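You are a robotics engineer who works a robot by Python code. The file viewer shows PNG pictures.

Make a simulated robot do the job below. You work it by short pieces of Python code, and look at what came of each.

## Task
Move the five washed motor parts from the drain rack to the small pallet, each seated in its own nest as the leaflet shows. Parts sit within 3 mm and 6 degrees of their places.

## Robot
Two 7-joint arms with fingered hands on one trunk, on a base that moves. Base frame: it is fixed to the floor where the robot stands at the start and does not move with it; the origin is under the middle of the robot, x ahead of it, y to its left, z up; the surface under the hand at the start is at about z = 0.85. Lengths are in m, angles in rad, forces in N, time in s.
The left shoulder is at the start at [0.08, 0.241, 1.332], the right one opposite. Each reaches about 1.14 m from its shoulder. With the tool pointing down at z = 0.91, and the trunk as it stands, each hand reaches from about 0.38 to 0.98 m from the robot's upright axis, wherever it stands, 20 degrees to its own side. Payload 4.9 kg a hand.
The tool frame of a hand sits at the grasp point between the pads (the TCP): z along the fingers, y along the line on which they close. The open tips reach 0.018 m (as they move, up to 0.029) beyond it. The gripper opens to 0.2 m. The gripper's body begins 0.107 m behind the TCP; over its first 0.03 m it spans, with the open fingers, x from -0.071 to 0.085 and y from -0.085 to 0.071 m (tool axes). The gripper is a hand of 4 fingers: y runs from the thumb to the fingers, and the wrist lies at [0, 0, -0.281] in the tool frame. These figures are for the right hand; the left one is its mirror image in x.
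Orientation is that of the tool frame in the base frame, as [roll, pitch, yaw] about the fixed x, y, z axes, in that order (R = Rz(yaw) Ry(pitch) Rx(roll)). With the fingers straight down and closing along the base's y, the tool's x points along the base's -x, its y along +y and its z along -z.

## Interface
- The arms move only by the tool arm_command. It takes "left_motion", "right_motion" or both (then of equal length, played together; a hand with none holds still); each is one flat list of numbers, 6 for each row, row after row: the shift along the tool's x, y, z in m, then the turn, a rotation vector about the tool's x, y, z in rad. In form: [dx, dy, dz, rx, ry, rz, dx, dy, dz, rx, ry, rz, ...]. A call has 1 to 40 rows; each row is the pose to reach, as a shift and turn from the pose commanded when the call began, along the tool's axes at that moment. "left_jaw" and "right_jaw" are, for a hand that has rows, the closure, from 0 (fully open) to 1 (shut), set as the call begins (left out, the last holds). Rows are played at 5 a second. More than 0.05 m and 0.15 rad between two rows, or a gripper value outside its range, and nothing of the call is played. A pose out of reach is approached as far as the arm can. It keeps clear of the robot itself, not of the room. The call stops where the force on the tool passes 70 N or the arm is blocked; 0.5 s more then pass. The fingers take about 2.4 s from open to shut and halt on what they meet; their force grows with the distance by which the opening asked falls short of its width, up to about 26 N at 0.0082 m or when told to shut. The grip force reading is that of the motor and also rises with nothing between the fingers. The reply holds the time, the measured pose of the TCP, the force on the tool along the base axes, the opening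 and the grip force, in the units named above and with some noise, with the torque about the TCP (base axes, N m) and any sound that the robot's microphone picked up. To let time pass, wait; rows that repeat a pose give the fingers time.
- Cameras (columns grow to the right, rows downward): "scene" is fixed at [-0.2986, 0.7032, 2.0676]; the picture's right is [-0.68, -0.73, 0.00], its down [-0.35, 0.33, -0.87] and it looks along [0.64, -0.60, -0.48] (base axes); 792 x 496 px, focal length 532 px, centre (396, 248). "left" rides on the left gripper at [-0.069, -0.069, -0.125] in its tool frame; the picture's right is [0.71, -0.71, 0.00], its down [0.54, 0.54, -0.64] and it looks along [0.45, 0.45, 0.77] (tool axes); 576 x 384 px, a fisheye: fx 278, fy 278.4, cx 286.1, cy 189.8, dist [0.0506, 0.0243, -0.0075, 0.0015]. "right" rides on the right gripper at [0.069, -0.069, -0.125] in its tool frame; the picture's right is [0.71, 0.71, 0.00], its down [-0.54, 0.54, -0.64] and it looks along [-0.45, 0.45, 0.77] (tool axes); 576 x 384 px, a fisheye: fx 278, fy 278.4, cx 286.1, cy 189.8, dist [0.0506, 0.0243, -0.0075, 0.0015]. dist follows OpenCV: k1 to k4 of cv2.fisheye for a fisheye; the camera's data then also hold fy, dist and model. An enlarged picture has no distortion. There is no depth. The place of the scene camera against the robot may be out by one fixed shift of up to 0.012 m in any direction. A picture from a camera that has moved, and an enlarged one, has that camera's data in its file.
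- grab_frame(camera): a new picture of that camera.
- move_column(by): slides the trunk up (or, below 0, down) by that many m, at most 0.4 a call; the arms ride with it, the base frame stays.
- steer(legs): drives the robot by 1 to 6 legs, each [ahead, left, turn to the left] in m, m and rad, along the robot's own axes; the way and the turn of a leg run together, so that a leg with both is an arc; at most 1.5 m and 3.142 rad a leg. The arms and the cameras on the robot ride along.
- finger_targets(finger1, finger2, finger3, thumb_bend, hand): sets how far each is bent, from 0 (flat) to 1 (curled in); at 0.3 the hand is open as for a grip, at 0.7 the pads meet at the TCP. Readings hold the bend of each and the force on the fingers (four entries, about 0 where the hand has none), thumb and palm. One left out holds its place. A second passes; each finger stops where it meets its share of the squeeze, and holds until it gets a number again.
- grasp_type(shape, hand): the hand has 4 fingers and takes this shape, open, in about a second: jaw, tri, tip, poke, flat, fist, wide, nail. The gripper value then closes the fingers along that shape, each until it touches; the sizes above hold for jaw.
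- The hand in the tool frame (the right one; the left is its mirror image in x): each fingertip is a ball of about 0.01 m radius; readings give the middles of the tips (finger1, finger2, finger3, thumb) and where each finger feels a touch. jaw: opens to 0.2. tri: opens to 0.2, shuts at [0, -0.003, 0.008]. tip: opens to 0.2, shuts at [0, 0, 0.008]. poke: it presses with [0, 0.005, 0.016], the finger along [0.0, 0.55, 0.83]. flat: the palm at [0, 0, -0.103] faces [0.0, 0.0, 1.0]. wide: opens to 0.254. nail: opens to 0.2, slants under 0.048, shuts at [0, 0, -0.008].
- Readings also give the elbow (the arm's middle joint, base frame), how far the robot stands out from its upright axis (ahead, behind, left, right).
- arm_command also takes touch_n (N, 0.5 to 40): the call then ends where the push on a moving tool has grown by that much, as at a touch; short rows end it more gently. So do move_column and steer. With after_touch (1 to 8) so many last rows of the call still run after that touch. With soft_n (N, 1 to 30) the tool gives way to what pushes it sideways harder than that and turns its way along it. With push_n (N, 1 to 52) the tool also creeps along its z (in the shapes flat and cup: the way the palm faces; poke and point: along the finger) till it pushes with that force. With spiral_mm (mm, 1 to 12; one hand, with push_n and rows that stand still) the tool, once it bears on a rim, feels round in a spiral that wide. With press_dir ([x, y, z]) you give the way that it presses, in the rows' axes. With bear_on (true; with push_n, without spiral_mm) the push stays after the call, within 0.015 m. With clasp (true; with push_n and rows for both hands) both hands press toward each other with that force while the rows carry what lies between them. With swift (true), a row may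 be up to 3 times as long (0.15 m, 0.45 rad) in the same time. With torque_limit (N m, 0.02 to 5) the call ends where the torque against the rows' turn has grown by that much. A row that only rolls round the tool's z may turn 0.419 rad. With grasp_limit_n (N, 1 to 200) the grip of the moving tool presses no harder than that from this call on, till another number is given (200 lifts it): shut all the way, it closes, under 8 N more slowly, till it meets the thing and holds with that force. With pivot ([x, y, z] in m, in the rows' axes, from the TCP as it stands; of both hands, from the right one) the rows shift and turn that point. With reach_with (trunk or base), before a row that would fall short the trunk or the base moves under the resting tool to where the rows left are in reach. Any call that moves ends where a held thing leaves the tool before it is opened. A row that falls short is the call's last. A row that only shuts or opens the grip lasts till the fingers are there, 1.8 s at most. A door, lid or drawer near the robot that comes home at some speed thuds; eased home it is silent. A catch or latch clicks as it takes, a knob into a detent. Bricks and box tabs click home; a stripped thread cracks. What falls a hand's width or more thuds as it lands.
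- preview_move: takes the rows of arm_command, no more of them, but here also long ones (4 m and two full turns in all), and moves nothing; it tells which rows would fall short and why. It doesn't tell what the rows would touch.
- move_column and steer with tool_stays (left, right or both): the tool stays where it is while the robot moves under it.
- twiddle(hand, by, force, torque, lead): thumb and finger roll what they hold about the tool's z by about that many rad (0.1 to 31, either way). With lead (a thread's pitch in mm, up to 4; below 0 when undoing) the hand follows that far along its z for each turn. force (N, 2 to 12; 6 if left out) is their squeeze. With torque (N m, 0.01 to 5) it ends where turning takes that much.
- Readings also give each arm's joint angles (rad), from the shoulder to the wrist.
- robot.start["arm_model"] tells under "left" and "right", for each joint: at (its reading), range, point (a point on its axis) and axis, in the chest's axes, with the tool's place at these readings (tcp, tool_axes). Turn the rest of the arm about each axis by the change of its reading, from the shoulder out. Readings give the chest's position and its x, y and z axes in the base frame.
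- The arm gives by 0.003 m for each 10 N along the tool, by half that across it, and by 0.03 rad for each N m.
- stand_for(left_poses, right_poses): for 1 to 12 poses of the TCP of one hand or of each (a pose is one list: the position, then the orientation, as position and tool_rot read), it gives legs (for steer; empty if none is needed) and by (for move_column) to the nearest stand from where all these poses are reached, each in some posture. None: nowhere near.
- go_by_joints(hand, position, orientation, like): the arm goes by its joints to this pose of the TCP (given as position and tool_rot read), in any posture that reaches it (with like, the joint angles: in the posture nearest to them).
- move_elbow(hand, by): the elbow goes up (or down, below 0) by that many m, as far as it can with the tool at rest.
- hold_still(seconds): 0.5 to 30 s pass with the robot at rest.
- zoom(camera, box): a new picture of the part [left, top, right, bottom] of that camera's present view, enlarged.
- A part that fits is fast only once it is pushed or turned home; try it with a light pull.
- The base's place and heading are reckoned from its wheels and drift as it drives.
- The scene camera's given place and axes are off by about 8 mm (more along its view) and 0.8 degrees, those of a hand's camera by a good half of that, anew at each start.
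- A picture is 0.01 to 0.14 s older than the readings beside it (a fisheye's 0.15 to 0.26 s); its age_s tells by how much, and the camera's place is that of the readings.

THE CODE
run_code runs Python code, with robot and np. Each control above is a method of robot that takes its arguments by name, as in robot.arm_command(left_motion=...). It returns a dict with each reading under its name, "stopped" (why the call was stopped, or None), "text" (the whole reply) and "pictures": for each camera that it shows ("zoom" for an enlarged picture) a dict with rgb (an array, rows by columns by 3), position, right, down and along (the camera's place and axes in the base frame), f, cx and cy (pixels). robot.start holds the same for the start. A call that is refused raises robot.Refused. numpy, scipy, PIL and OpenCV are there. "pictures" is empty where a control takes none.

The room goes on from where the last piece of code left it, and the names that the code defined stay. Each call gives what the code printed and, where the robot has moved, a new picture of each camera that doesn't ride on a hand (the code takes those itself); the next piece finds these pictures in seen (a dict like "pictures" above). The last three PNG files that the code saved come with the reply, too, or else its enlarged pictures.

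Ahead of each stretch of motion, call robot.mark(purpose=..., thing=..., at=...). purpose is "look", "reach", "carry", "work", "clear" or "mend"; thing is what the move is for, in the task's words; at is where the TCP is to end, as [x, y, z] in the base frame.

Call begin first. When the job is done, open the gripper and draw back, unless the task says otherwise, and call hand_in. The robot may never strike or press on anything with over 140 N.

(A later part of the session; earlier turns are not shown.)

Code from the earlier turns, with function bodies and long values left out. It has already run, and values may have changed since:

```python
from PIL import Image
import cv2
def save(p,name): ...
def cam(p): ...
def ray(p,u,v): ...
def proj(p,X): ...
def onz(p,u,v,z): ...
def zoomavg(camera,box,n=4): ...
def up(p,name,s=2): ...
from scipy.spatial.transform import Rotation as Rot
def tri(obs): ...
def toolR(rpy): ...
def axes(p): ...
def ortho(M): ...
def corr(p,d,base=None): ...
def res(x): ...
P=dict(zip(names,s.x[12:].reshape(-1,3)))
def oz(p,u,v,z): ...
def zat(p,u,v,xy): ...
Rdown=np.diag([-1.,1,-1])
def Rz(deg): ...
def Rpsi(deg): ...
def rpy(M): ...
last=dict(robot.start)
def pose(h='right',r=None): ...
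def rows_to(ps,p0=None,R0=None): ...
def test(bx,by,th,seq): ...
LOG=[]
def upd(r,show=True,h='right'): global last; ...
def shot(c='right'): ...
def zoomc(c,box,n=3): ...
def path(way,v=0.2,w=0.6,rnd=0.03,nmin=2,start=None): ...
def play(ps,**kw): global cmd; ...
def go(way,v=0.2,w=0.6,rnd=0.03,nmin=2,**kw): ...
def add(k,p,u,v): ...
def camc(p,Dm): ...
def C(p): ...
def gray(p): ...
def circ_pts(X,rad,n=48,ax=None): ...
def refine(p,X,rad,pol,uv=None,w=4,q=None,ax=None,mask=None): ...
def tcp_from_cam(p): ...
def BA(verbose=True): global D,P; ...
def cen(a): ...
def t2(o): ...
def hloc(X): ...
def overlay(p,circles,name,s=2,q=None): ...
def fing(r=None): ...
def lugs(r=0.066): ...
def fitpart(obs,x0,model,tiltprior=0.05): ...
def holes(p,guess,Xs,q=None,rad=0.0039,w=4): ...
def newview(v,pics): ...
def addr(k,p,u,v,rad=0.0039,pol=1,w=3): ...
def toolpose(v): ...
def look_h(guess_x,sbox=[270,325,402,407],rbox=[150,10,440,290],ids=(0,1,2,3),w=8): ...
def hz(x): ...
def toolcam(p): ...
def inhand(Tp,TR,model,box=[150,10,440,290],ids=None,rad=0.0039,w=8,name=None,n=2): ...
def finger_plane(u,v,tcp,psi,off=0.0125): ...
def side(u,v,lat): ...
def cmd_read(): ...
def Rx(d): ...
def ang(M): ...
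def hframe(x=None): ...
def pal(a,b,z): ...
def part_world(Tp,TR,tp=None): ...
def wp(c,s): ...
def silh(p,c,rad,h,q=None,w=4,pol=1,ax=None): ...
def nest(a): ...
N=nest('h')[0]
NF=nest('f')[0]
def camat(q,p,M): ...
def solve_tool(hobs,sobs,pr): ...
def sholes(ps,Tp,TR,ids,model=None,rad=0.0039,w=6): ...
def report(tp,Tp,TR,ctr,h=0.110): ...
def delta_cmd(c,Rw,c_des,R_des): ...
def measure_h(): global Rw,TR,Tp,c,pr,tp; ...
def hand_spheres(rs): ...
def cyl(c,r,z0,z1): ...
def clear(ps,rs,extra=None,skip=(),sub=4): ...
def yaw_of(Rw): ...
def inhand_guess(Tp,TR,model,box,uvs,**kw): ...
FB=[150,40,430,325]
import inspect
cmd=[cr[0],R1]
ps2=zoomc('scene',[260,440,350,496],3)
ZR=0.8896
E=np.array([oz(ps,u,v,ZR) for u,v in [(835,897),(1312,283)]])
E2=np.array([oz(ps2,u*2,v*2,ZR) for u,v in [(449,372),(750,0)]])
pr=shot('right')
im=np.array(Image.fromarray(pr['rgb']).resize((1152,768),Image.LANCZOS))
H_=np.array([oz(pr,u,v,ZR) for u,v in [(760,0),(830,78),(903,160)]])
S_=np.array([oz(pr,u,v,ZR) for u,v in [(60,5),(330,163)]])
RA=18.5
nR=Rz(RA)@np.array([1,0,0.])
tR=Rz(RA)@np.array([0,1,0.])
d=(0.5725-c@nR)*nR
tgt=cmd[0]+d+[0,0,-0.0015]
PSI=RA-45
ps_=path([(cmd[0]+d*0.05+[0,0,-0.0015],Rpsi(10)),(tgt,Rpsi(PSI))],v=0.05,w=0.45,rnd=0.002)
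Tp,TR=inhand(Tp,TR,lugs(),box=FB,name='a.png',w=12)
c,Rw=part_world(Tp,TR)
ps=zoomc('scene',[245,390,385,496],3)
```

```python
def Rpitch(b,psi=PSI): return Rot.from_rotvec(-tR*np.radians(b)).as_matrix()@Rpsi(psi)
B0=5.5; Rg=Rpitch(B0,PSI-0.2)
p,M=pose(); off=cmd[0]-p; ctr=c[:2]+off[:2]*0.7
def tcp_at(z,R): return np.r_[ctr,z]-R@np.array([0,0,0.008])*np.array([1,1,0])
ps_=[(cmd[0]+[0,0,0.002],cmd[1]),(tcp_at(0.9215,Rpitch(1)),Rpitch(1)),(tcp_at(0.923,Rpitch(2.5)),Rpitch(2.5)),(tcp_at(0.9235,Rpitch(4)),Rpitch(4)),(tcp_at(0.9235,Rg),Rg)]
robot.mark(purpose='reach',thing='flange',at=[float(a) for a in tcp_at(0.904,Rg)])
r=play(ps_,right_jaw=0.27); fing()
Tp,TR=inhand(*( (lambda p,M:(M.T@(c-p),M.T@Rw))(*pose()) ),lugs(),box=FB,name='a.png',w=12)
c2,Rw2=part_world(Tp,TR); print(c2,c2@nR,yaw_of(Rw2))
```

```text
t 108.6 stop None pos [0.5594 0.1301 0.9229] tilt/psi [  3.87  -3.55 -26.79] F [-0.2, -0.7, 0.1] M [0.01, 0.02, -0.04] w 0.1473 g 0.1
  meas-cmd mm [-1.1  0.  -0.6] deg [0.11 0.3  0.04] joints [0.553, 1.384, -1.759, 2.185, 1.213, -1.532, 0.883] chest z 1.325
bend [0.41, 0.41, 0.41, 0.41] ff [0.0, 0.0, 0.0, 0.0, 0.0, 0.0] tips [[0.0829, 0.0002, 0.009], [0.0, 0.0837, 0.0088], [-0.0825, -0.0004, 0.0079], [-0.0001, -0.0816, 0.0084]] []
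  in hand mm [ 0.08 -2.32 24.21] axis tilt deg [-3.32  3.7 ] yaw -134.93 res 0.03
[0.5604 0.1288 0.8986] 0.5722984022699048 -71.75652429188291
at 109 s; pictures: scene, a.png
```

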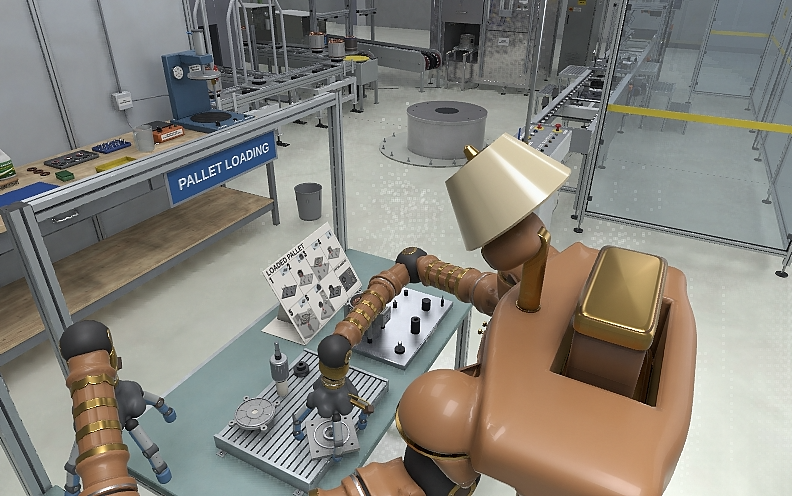

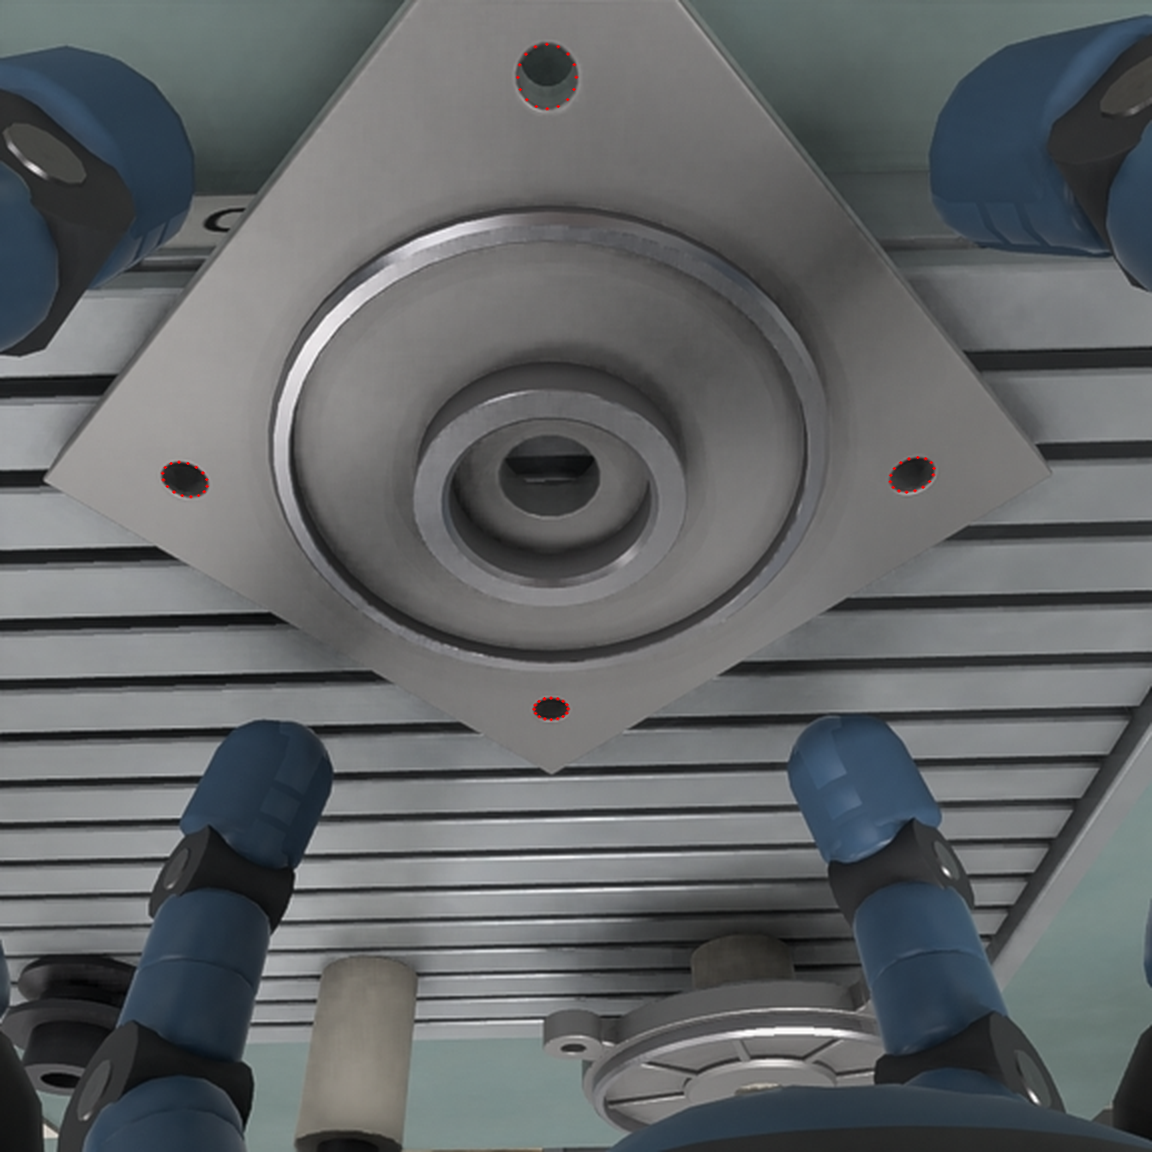

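```python
p0=cmd[0]+cmd[1]@np.array([-0.00105,-0.00106,0]); Rg=Rpitch(5.7,PSI-0.2)
ps_=[(np.r_[p0[:2],z],Rg) for z in (0.919,0.9145,0.910,0.9065,0.904,0.902,0.900,0.898)]
r=play(ps_,touch_n=6); fing()
cr=cmd_read(); print(cr[0]); cmd=[cr[0],Rg]
Tp,TR=inhand(*( (lambda p,M:(M.T@(c2-p),M.T@Rw2))(*pose()) ),lugs(),box=FB,name='a.png',w=12)
def deltas():
    tips=np.array(last['right_fingertips']); L=(tips-Tp)@TR
    print('  tip heights over flange top (f1,f2,f3,th) mm',np.round(L[:,2]*1000,1),'radii',np.round(np.hypot(L[:,0],L[:,1])*1000,1))
deltas()
ps=zoomc('scene',[275,400,375,475],3); up(ps,'b.png',1)
```

```text
t 110.8 stop stopped in row 8 (right hand): the force on the tool changed by as much as was asked; the commanded pose now lies on the row's line, as far along as the tool got pos [0.5602 0.1274 0.9039] tilt/psi [  4.22  -4.07 -26.91] F [0.9, -0.1, 2.3] M [-0.03, -0.13, 0.02] w 0.1461 g 0.0
STOPPED; cmd not updated
  meas-cmd mm [ -0.3  -2.7 -19.6] deg [ 0.19 -0.31 -0.05] joints [0.56, 1.358, -1.796, 2.176, 1.159, -1.517, 0.88] chest z 1.3249
bend [0.41, 0.41, 0.41, 0.41] ff [0.0, 0.0, 1.8, 0.0, 0.1, 0.0] tips [[0.0829, 0.0002, 0.009], [0.0, 0.0833, 0.0078], [-0.0825, -0.0004, 0.0079], [-0.0001, -0.0816, 0.0084]] [('right_touch', [None, None, [-0.0857, -0.005, 0.0197], None])]
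[0.5601 0.1284 0.903 ]
  in hand mm [1.1  0.06 3.78] axis tilt deg [-4.12  4.47] yaw -134.97 res 0.19
  tip heights over flange top (f1,f2,f3,th) mm [-11.1   2.6   1.9 -10.9] radii [81.2 83.3 83.7 81.1]
at 111 s; pictures: scene, a.png, b.png
```

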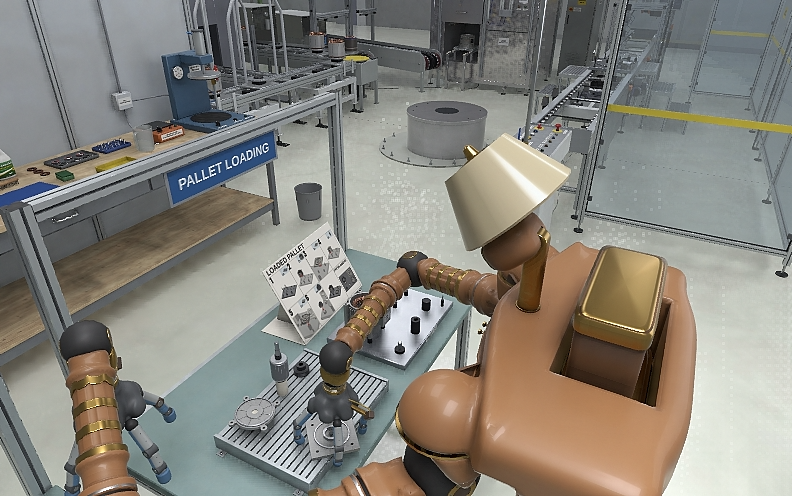

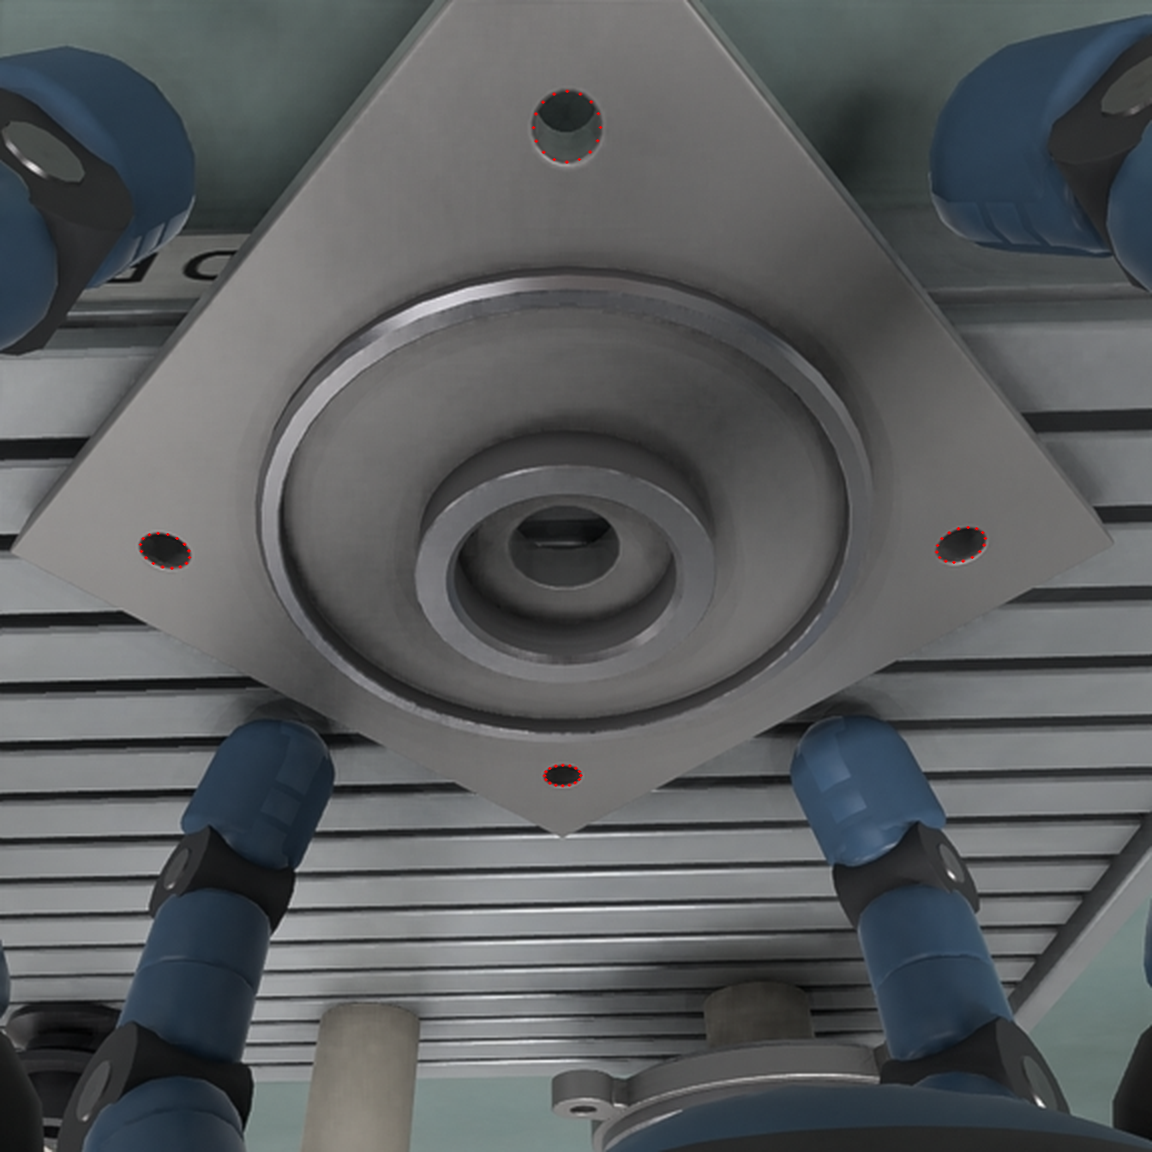

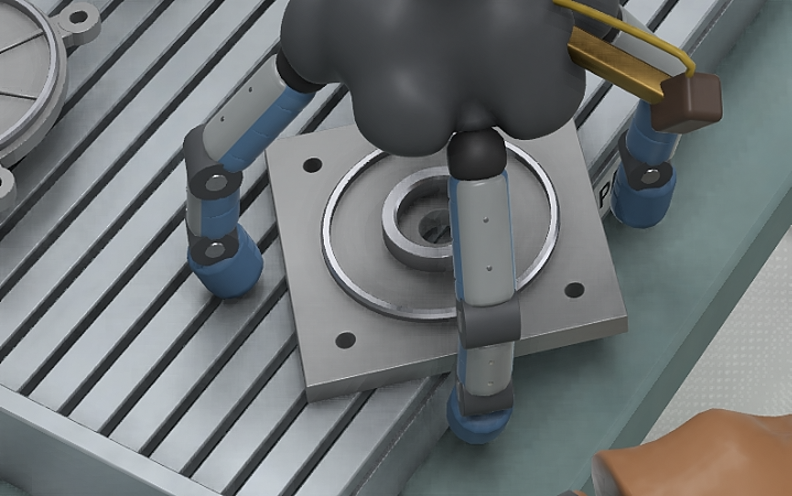

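```python
Rg=Rpitch(4.7,PSI-0.2); p0=cmd[0]+cmd[1]@np.array([0.0013,-0.0003,0]); p0[2]=cmd[0][2]-0.0006
r=play([(p0,Rg)]*7,right_jaw=1.0); fing()
Tp,TR=inhand(*( (lambda p,M:(M.T@(c2-p),M.T@Rw2))(*pose()) ),lugs(),box=FB,name='a.png',w=14)
deltas(); c,Rw=part_world(Tp,TR); print(c,np.degrees(Rw[:,2]@nR),np.degrees(Rw[:,2]@tR))
ps=zoomc('scene',[275,400,375,475],3); up(ps,'b.png',1)
```

```text
t 112.7 stop None pos [0.5602 0.1305 0.9043] tilt/psi [  3.87  -3.84 -26.73] F [1.1, 1.0, 3.3] M [0.11, -0.33, 0.02] w 0.123 g 25.9
  meas-cmd mm [1.4 1.8 1.9] deg [ 0.24 -0.71  0.1 ] joints [0.555, 1.358, -1.792, 2.173, 1.168, -1.52, 0.878] chest z 1.325
bend [0.46, 0.45, 0.45, 0.45] ff [21.2, 22.3, 22.4, 0.0, 21.2, 0.0] tips [[0.0713, -0.0002, 0.0078], [-0.0005, 0.072, 0.0074], [-0.0716, 0.0003, 0.0075], [0.0004, -0.071, 0.0082]] [('right_touch', [[0.0642, -0.0003, 0.0078], [0.0019, 0.0666, 0.0099], [-0.0671, 0.0003, 0.0098], [-0.0002, -0.065, 0.0081]])]
  in hand mm [-0.9   0.73  4.75] axis tilt deg [-3.95  3.98] yaw -134.88 res 0.15
  tip heights over flange top (f1,f2,f3,th) mm [-8.1  2.3  2.1 -8.5] radii [71.8 71.3 70.7 71.3]
[0.5618 0.1309 0.8997] 0.1645973173933749 0.004264765031568844
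at 113 s; pictures: scene, a.png, b.png
```

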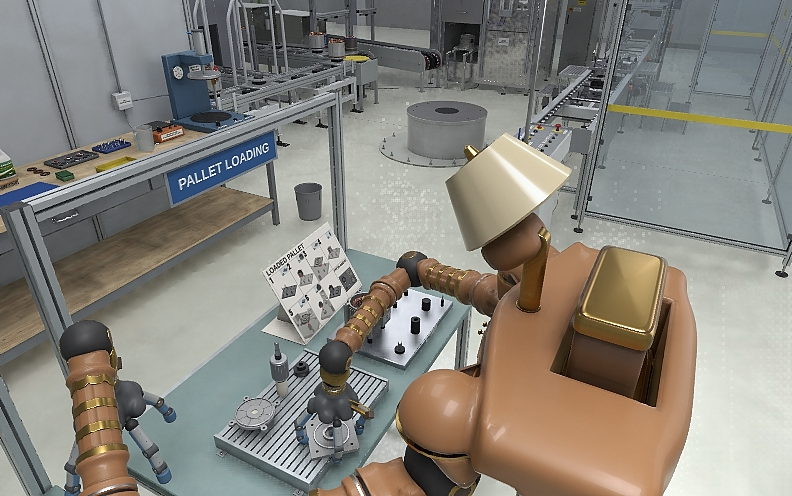

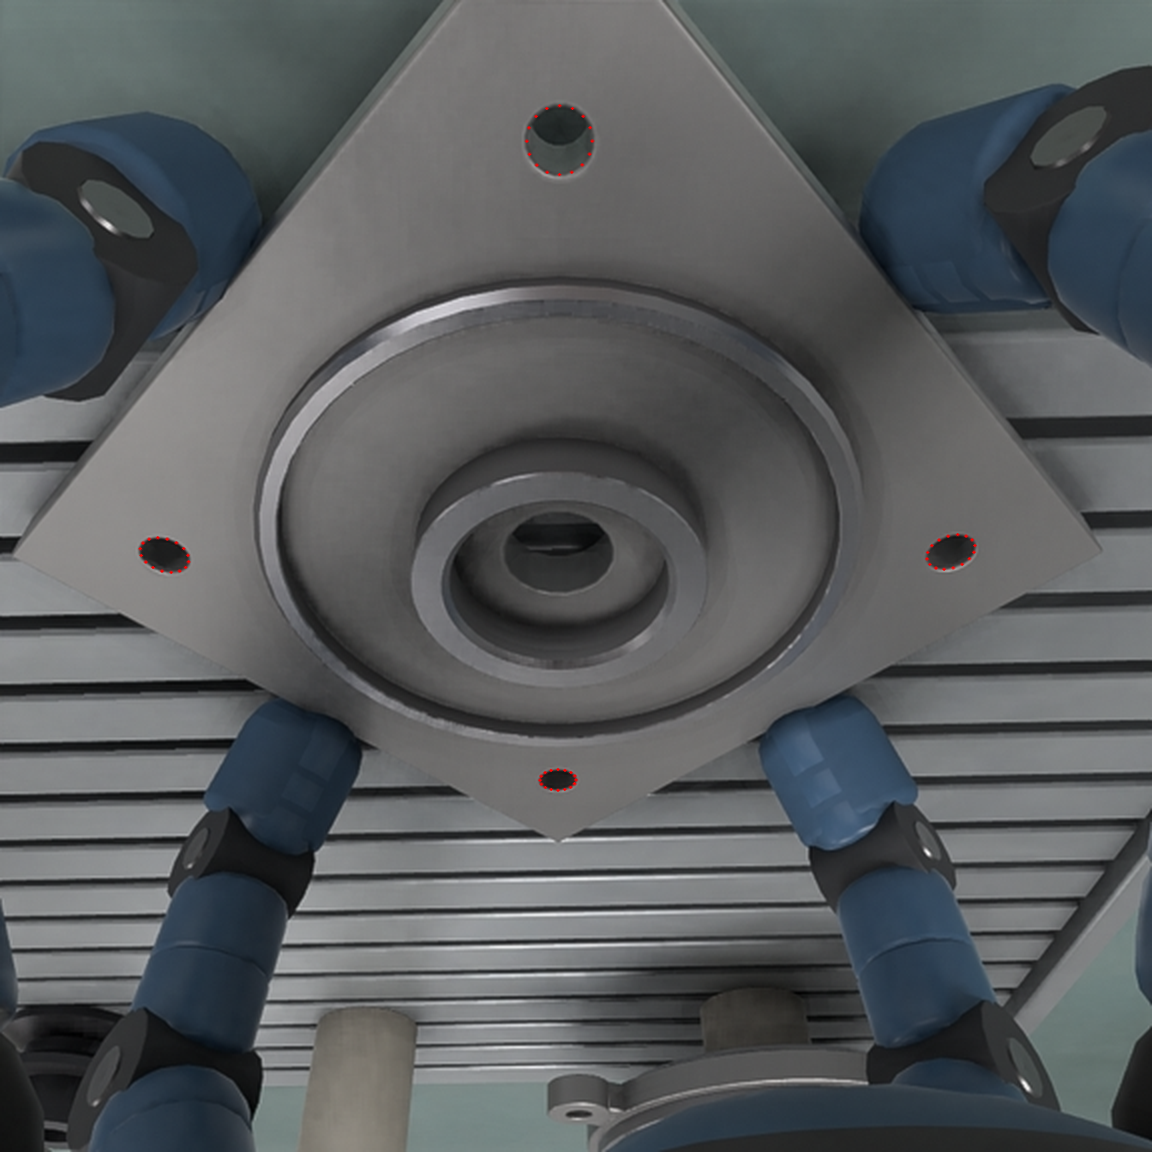

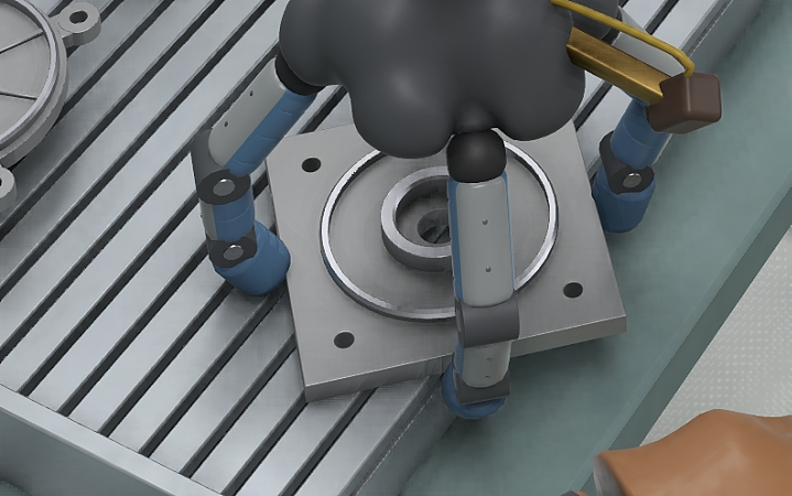

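```python
piv=np.r_[(cmd[0]+nR*0.051)[:2],0.895]; pA,RA_=cmd[0].copy(),cmd[1].copy()
def rock(deg,dz):
    dR=Rot.from_rotvec(tR*np.radians(deg)).as_matrix(); return (piv+dR@(pA-piv)-[0,0,dz],dR@RA_)
ps_=[rock(1.0,0.002),rock(2.8,0.004),rock(5,0.0055),rock(7.2,0.006),rock(8.8,0.006),rock(9.5,0.006)]
robot.mark(purpose='mend',thing='flange',at=[float(a) for a in ps_[-1][0]])
r=play(ps_); fing()
p,M=pose(); c,Rw=part_world(Tp,TR)
Tp,TR=inhand(Tp,TR,lugs(),box=FB,name='a.png',w=14)
deltas(); c,Rw=part_world(Tp,TR); print(c,np.degrees(Rw[:,2]@nR),np.degrees(Rw[:,2]@tR))
ps=zoomc('scene',[275,400,375,475],3); up(ps,'b.png',1)
```

```text
t 114.3 stop None pos [0.5618 0.1313 0.911 ] tilt/psi [ -1.58   1.43 -26.73] F [0.5, -1.1, 14.3] M [0.44, -1.43, -0.12] w 0.1228 g 25.9
  meas-cmd mm [1.2 2.  6.3] deg [ 0.75 -2.56 -0.01] joints [0.552, 1.347, -1.742, 2.079, 1.328, -1.532, 0.773] chest z 1.3255
bend [0.46, 0.46, 0.45, 0.45] ff [23.8, 28.1, 28.5, 0.1, 24.9, 0.0] tips [[0.0713, -0.0002, 0.0078], [0.0005, 0.0706, 0.0068], [-0.0722, -0.0001, 0.0071], [-0.0003, -0.072, 0.0072]] [('right_touch', [[0.065, 0.0004, 0.0075], [-0.0017, 0.0661, 0.0082], [-0.0663, 0.0005, 0.0092], [0.0005, -0.0643, 0.0083]])]
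  in hand mm [-0.42  0.3   3.05] axis tilt deg [-2.12  2.05] yaw -134.98 res 0.18
  tip heights over flange top (f1,f2,f3,th) mm [-7.4 -1.3 -1.4 -6.7] radii [71.5 70.4 71.9 72.1]
[0.5622 0.1313 0.9079] 5.075914163137257 0.03420939418456395
at 114 s; pictures: scene, a.png, b.png
```

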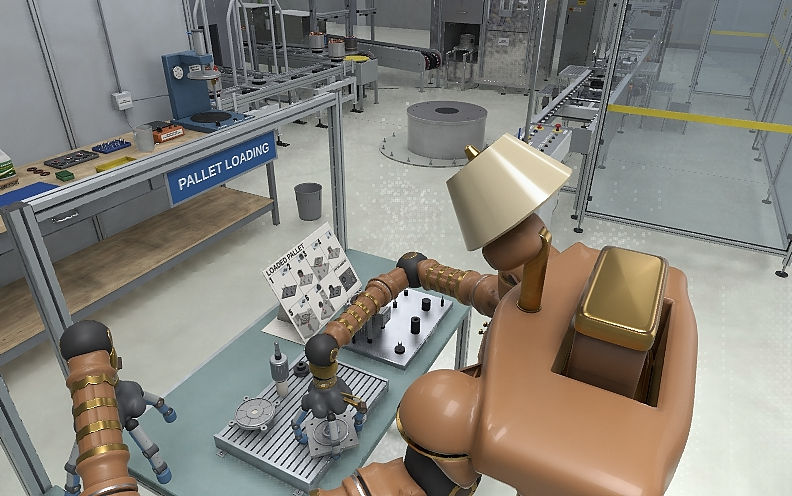

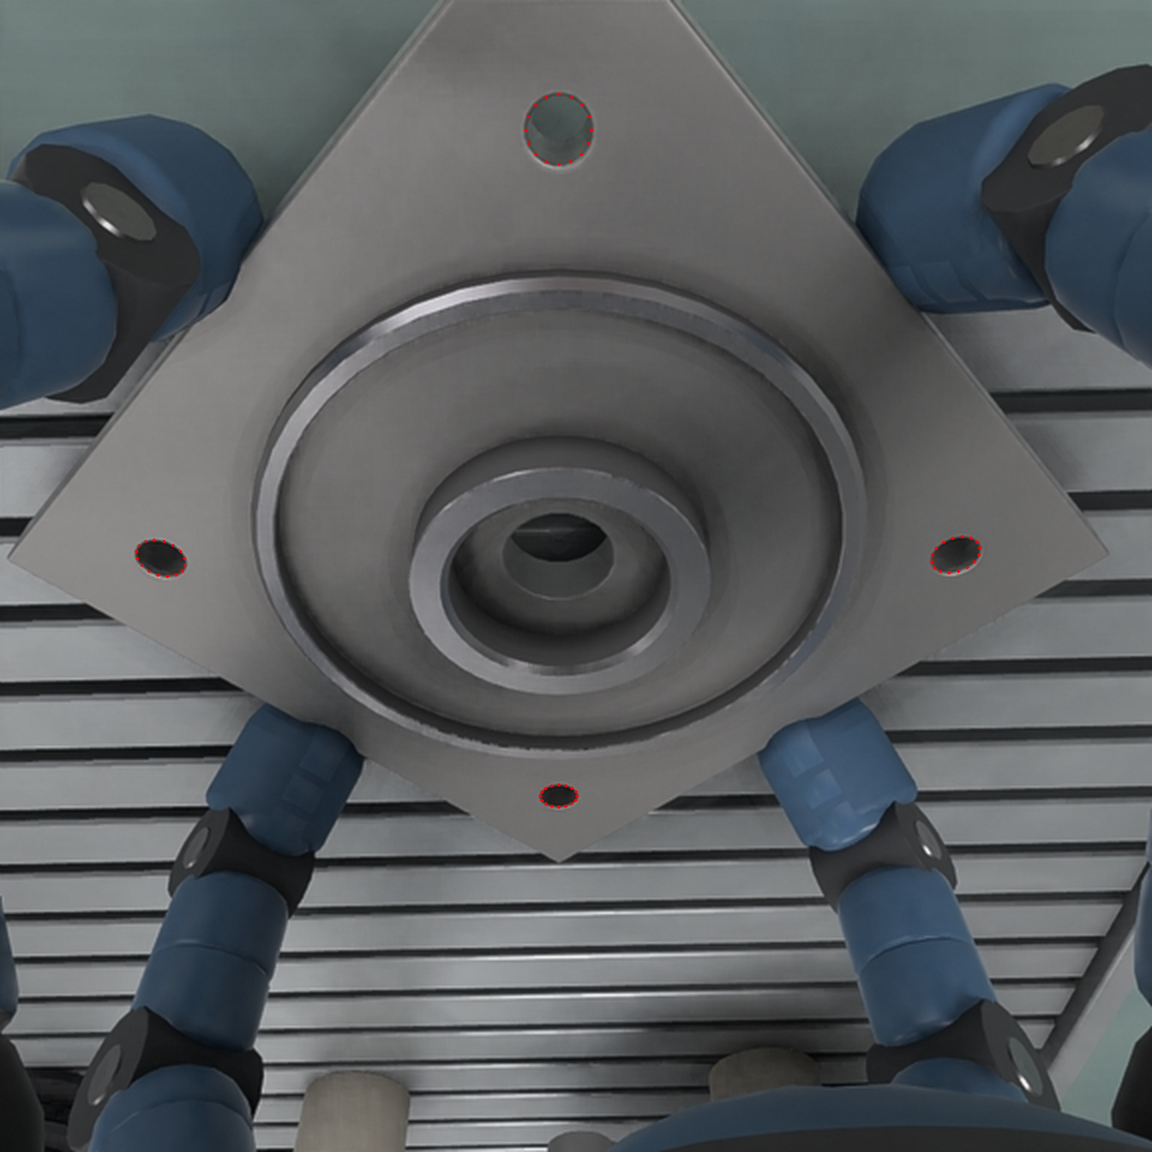

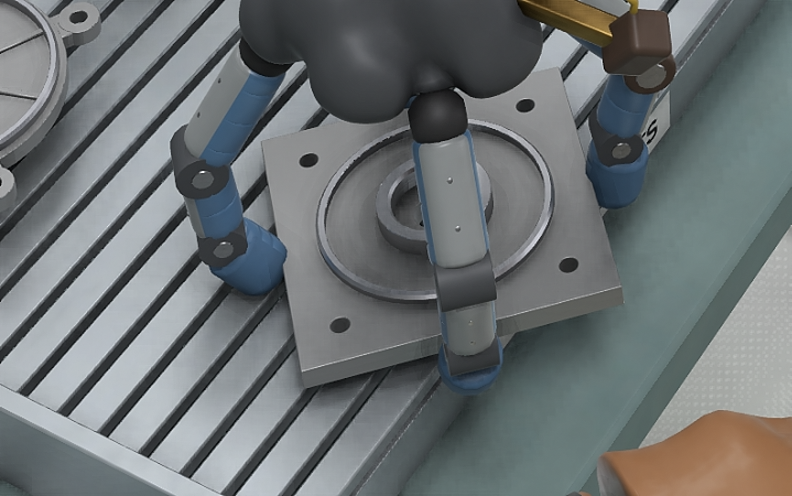

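```python
ps_=[rock(10.6,0.0065),rock(12.4,0.007),rock(14.2,0.007),rock(15.6,0.007),rock(16.2,0.007)]
r=play(ps_); fing()
Tp,TR=inhand(Tp,TR,lugs(),box=FB,name='a.png',w=14)
deltas(); c,Rw=part_world(Tp,TR); print(c,np.degrees(Rw[:,2]@nR),np.degrees(Rw[:,2]@tR))
ps=zoomc('scene',[275,400,375,475],3); up(ps,'b.png',1)
```

```text
t 115.6 stop None pos [0.5649 0.1311 0.9159] tilt/psi [ -6.16   6.07 -27.36] F [-0.4, -2.0, 17.0] M [0.19, -1.57, -0.01] w 0.1231 g 26.3
  meas-cmd mm [2.2 1.1 6.6] deg [ 0.89 -2.71 -0.34] joints [0.543, 1.337, -1.705, 1.993, 1.45, -1.56, 0.695] chest z 1.3254
bend [0.45, 0.46, 0.46, 0.45] ff [24.9, 25.5, 31.7, 0.0, 26.0, 0.0] tips [[0.0715, -0.0001, 0.0084], [0.0011, 0.0712, 0.0067], [-0.0706, 0.0004, 0.0067], [-0.0003, -0.072, 0.0072]] [('right_touch', [[0.0645, -0.001, 0.0084], [-0.0008, 0.065, 0.0071], [-0.0666, 0.0012, 0.0093], [0.0002, -0.0654, 0.008]])]
  in hand mm [ 0.02 -0.43  1.71] axis tilt deg [-0.85  0.75] yaw -135.15 res 0.15
  tip heights over flange top (f1,f2,f3,th) mm [-7.7 -4.1 -3.9 -6.4] radii [71.4 71.7 70.7 71.5]
[0.5644 0.1306 0.9143] 9.728512104130527 -0.11900631349561142
at 116 s; pictures: scene, a.png, b.png
```

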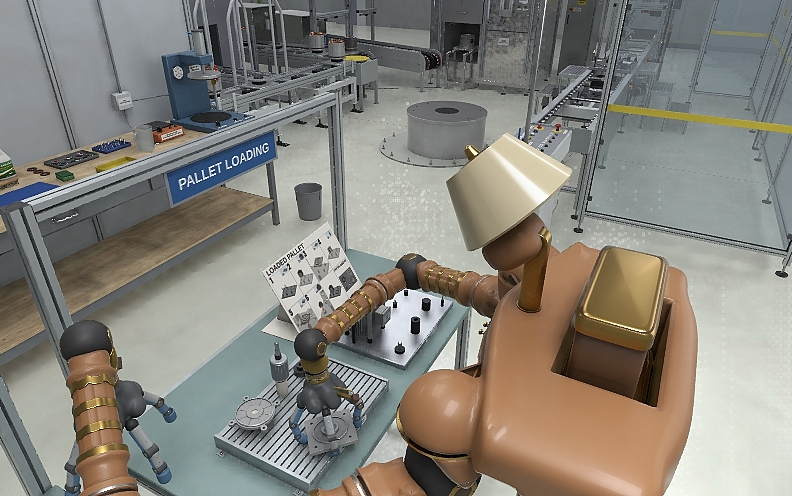

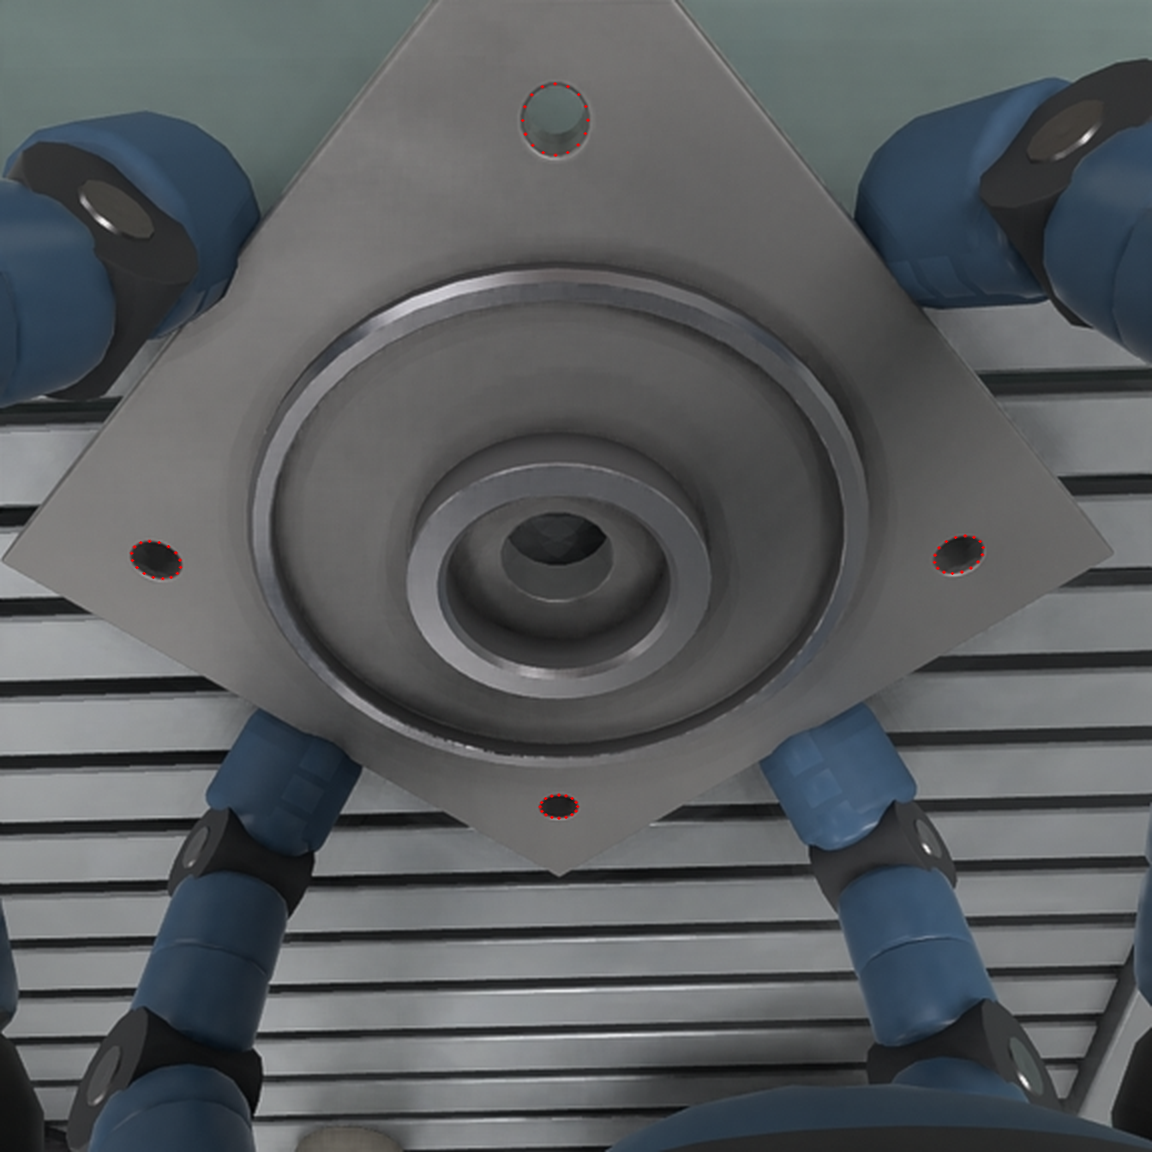

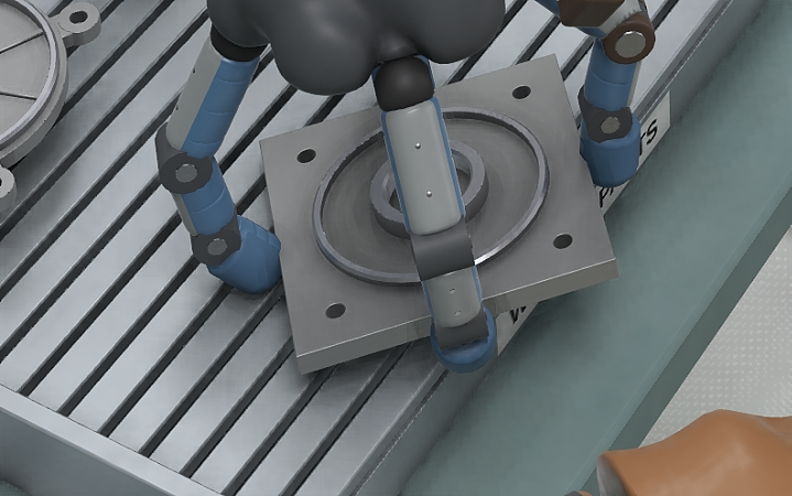

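```python
print(nest('h'),nest('f'),{k:P[k] for k in ('fam','fbm','fcm','fdm')},N,NF)
print('bench post',oz(dict(seen['scene'],cam='scene'),338*2,264*2,0.85))
ext=np.array([[x,y,0.007,0.008] for x in (-0.058,0,0.058) for y in (-0.058,0,0.058)])
way=[(cmd[0]+[0.003,0,0.022],Rpitch(-6)),(np.array([0.605,0.075,0.955]),Rpsi(-17))]
ps_=path(way,v=0.09,w=0.45,rnd=0.015); clear(ps_,0.072,ext); print(len(ps_))
robot.mark(purpose='carry',thing='flange',at=[0.971,-0.457,0.905])
r=play(ps_); fing()
Tp,TR=inhand(Tp,TR,lugs(),box=FB,name='a.png',w=10)
deltas()
```

```text
(array([ 0.8765, -0.252 ,  0.8815]), array([66.0542, 66.0132, 66.0426, 66.0097]), array([19.6332, 19.6402, 19.6362, 19.6301])) (array([ 0.9709, -0.4573,  0.8815]), array([66.0323, 66.0338, 65.9716, 66.016 ]), array([19.6457, 19.6517, 19.6611, 19.599 ])) {'fam': array([ 0.9112, -0.429 ,  0.8815]), 'fbm': array([ 0.9426, -0.517 ,  0.8815]), 'fcm': array([ 1.0305, -0.4855,  0.8815]), 'fdm': array([ 0.9992, -0.3977,  0.8815])} [ 0.876  -0.2519  0.8915] [ 0.9699 -0.4573  0.8915]
bench post [ 1.3401 -0.482   0.85  ]
  clear mm {}
9
t 117.6 stop None pos [0.6051 0.074  0.9551] tilt/psi [  0.03   0.23 -17.28] F [-0.1, -0.3, -4.5] M [0.02, -0.02, 0.01] w 0.1231 g 26.1
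  meas-cmd mm [ 0.1 -1.   0.1] deg [ 0.1   0.21 -0.28] joints [0.702, 1.429, -1.696, 2.15, 1.381, -1.543, 0.518] chest z 1.325
bend [0.46, 0.46, 0.45, 0.45] ff [23.0, 23.5, 23.8, 0.0, 23.0, 0.0] tips [[0.0716, -0.0005, 0.0084], [-0.0002, 0.0709, 0.0073], [-0.0724, 0.0, 0.0063], [-0.0003, -0.072, 0.0072]] [('right_touch', [[0.0642, 0.0004, 0.0079], [0.0, 0.0648, 0.0067], [-0.0652, -0.001, 0.0071], [-0.0006, -0.0648, 0.0088]])]
  in hand mm [-0.31  0.13  2.31] axis tilt deg [-1.68  1.6 ] yaw -135.07 res 0.19
  tip heights over flange top (f1,f2,f3,th) mm [-8.2 -3.  -1.9 -6.9] radii [71.7 70.9 72.2 72. ]
at 118 s; pictures: scene, a.png
```

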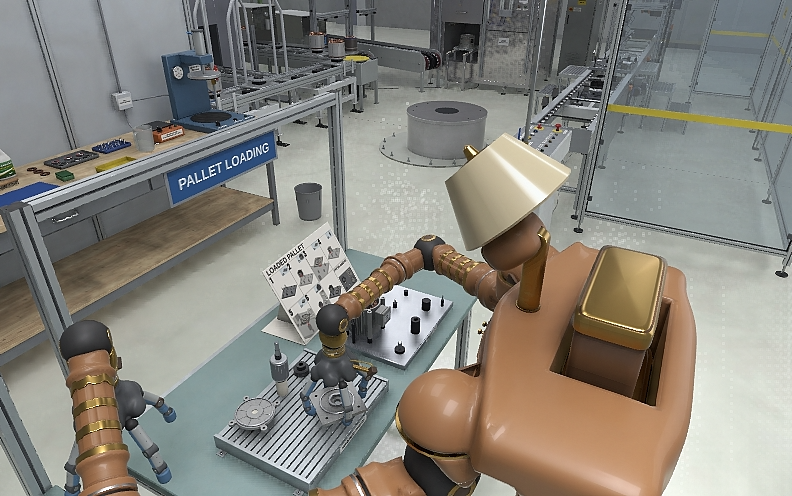

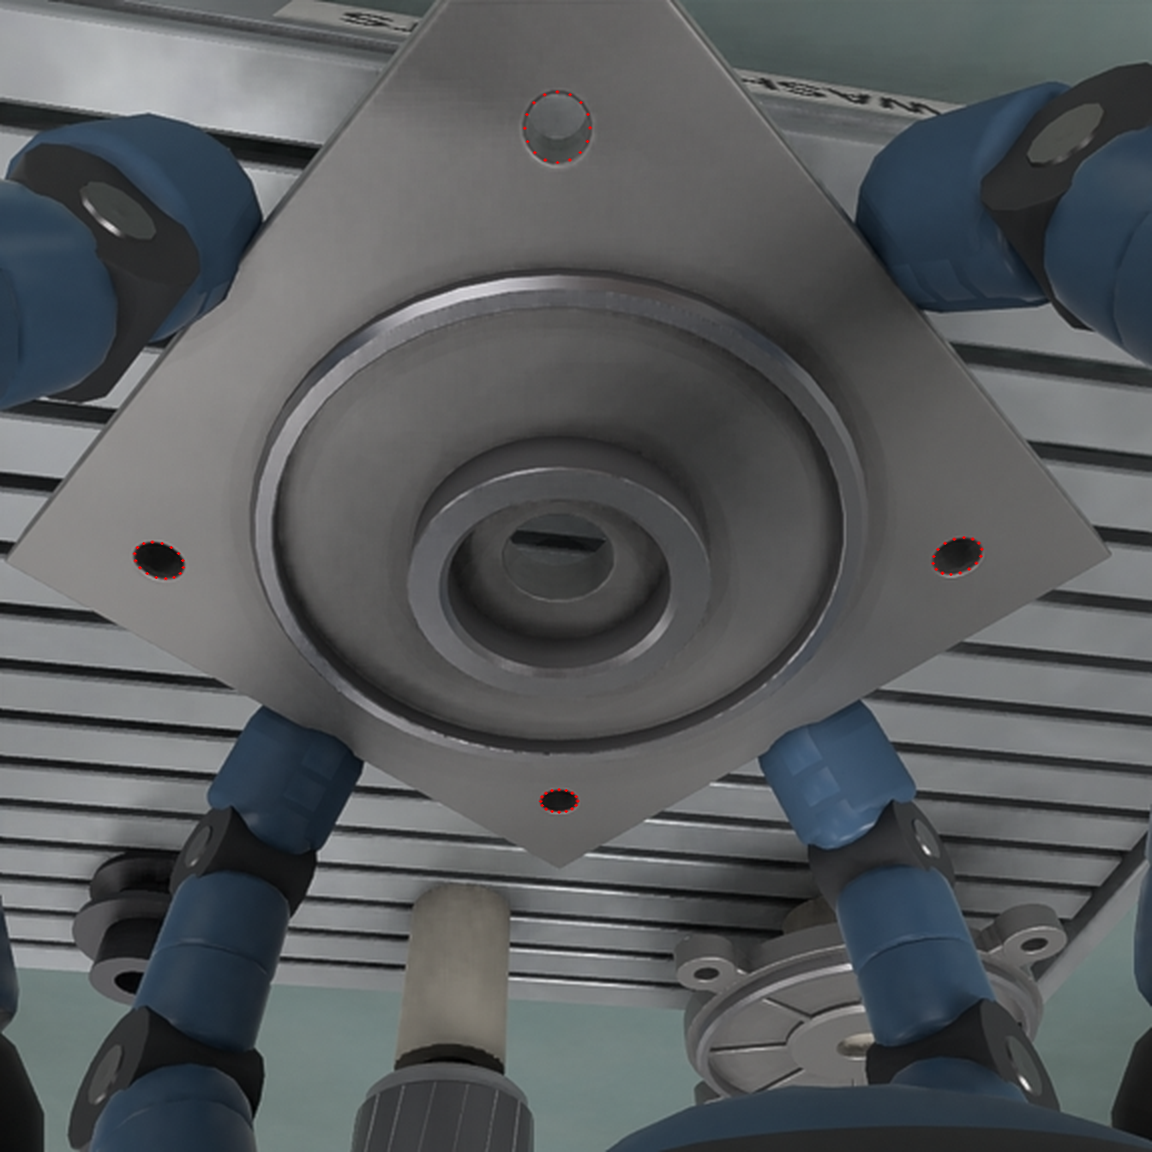

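```python
Tp,TR=inhand(Tp,TR,lugs(),box=FB,w=4)
N=np.r_[nest('h')[0][:2],0.8915]; NF=np.r_[nest('f')[0][:2],0.8915]; PA=19.62
# desired part pose
yaw_now=yaw_of(part_world(Tp,TR)[1]); print(yaw_now)
Rdes=Rz(PA-45)                       # hole 0 at back right
Rt=Rdes@TR.T; pt=NF+[0,0,0.010+0.030]-Rt@Tp   # bottom 30 mm over the pads
print(pt,Rot.from_matrix(Rt@Rdown.T).as_euler('xyz',degrees=True))
way=[(np.array([0.73,-0.10,1.055]),Rpsi(-3)),(np.array([0.94,-0.43,1.055]),Rpsi(16)),(np.r_[pt[:2],1.0],Rt),(pt,Rt)]
ps_=path(way,v=0.18,w=0.5,rnd=[0.08,0.04,0.02]); print(len(ps_)); clear(ps_,0.072,np.r_[ext,[[x,y,0.007,0.008] for x in(-.03,.03) for y in (-.058,.058)]])
print(robot.preview_move(right_motion=rows_to(ps_,*cmd))['text'][:300])
```

```text
in hand mm [-0.31  0.12  2.31] axis tilt deg [-1.69  1.6 ] yaw -135.07 res 0.19
-62.212770855376974
[ 0.9706 -0.4576  0.9338] [ 1.6037 -1.6931 19.5273]
24
  clear mm {'housing': (34, 17)}
every row is in reach
right fingertips at the last pose, as now bent (base frame): [[0.903, -0.482, 0.923], [0.946, -0.391, 0.928], [1.038, -0.434, 0.928], [0.994, -0.526, 0.923]]
at 118 s; pictures: scene, 422_zoom.png, 423_zoom.png
```

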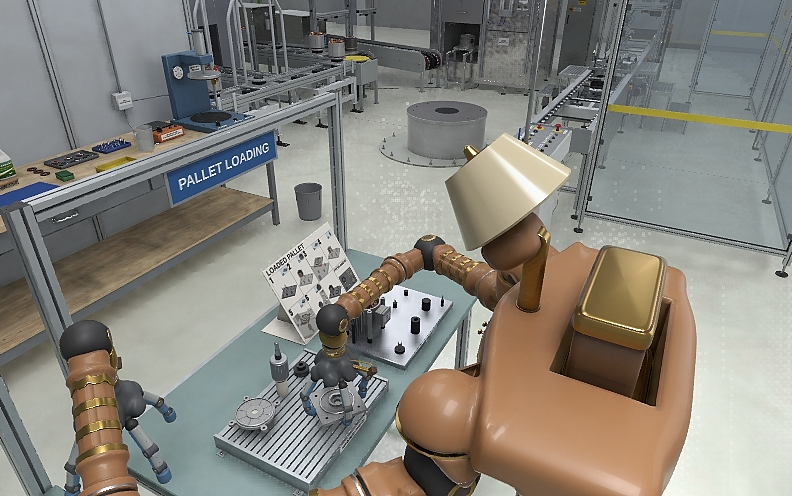

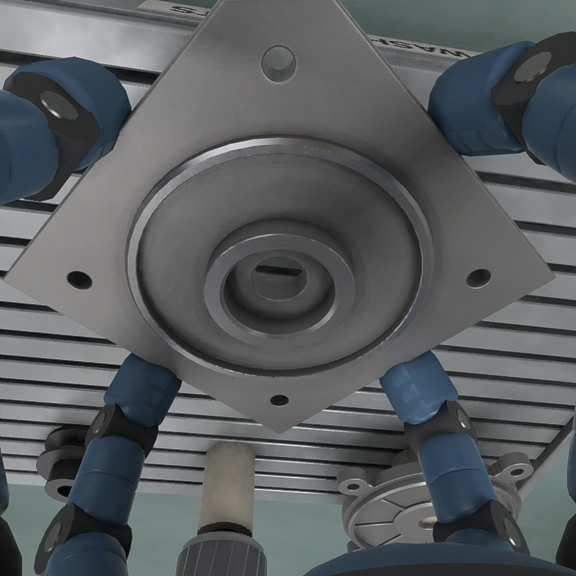

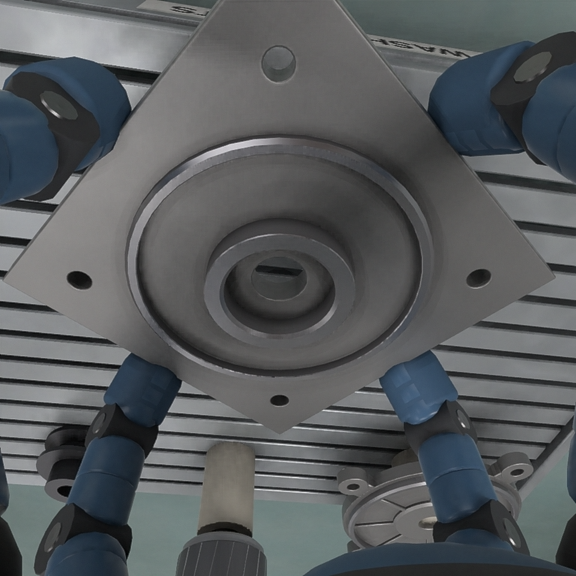

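```python
pt=NF+[0,0,0.010+0.027]-Rt@Tp
way=[(np.array([0.73,-0.10,1.055]),Rpsi(-3)),(np.array([0.94,-0.43,1.055]),Rpsi(16)),(np.r_[pt[:2],1.0],Rt),(pt,Rt)]
ps_=path(way,v=0.18,w=0.5,rnd=[0.08,0.04,0.02])
robot.mark(purpose='carry',thing='flange',at=[float(a) for a in pt-[0,0,0.027]])
r=play(ps_); fing()
Tp,TR=inhand(Tp,TR,lugs(),box=FB,w=8); deltas()
pr=shot('right'); up(pr,'a.png',2)
u,v=proj(C(shot('scene')),NF+[0,0,0.015])[0]
ps=zoomc('scene',[u-45,v-30,u+45,v+26],4)
c,Rw=part_world(Tp,TR)
overlay(ps,[(c+Rw@l,0.0039,Rw) for l in lugs()]+[(np.r_[P[k][:2],0.8915],0.007) for k in ('fam','fbm','fcm','fdm')],'b.png')
```

```text
t 123.1 stop None pos [ 0.9711 -0.4585  0.9285] tilt/psi [ 1.75 -1.43 19.57] F [0.4, -0.5, -4.4] M [0.02, -0.01, -0.01] w 0.123 g 25.8
  meas-cmd mm [ 0.5 -0.9 -2.3] deg [0.05 0.3  0.05] joints [1.159, 1.428, -1.604, 1.035, 1.496, -1.443, -1.703] chest z 1.3244
bend [0.46, 0.46, 0.45, 0.45] ff [23.2, 23.7, 24.2, 0.0, 23.5, 0.0] tips [[0.0711, -0.001, 0.008], [-0.0002, 0.0709, 0.0073], [-0.0724, 0.0, 0.0063], [-0.0003, -0.072, 0.0072]] [('right_touch', [[0.0648, -0.0005, 0.0088], [0.0, 0.0646, 0.0067], [-0.0648, 0.0, 0.0075], [0.0003, -0.0646, 0.0081]])]
  in hand mm [-0.45  0.21  2.49] axis tilt deg [-1.72  1.62] yaw -135.15 res 0.31
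  tip heights over flange top (f1,f2,f3,th) mm [-7.7 -2.8 -1.6 -6.8] radii [71.4 70.8 72.  72.1]
at 123 s; pictures: scene, a.png, b.png
```

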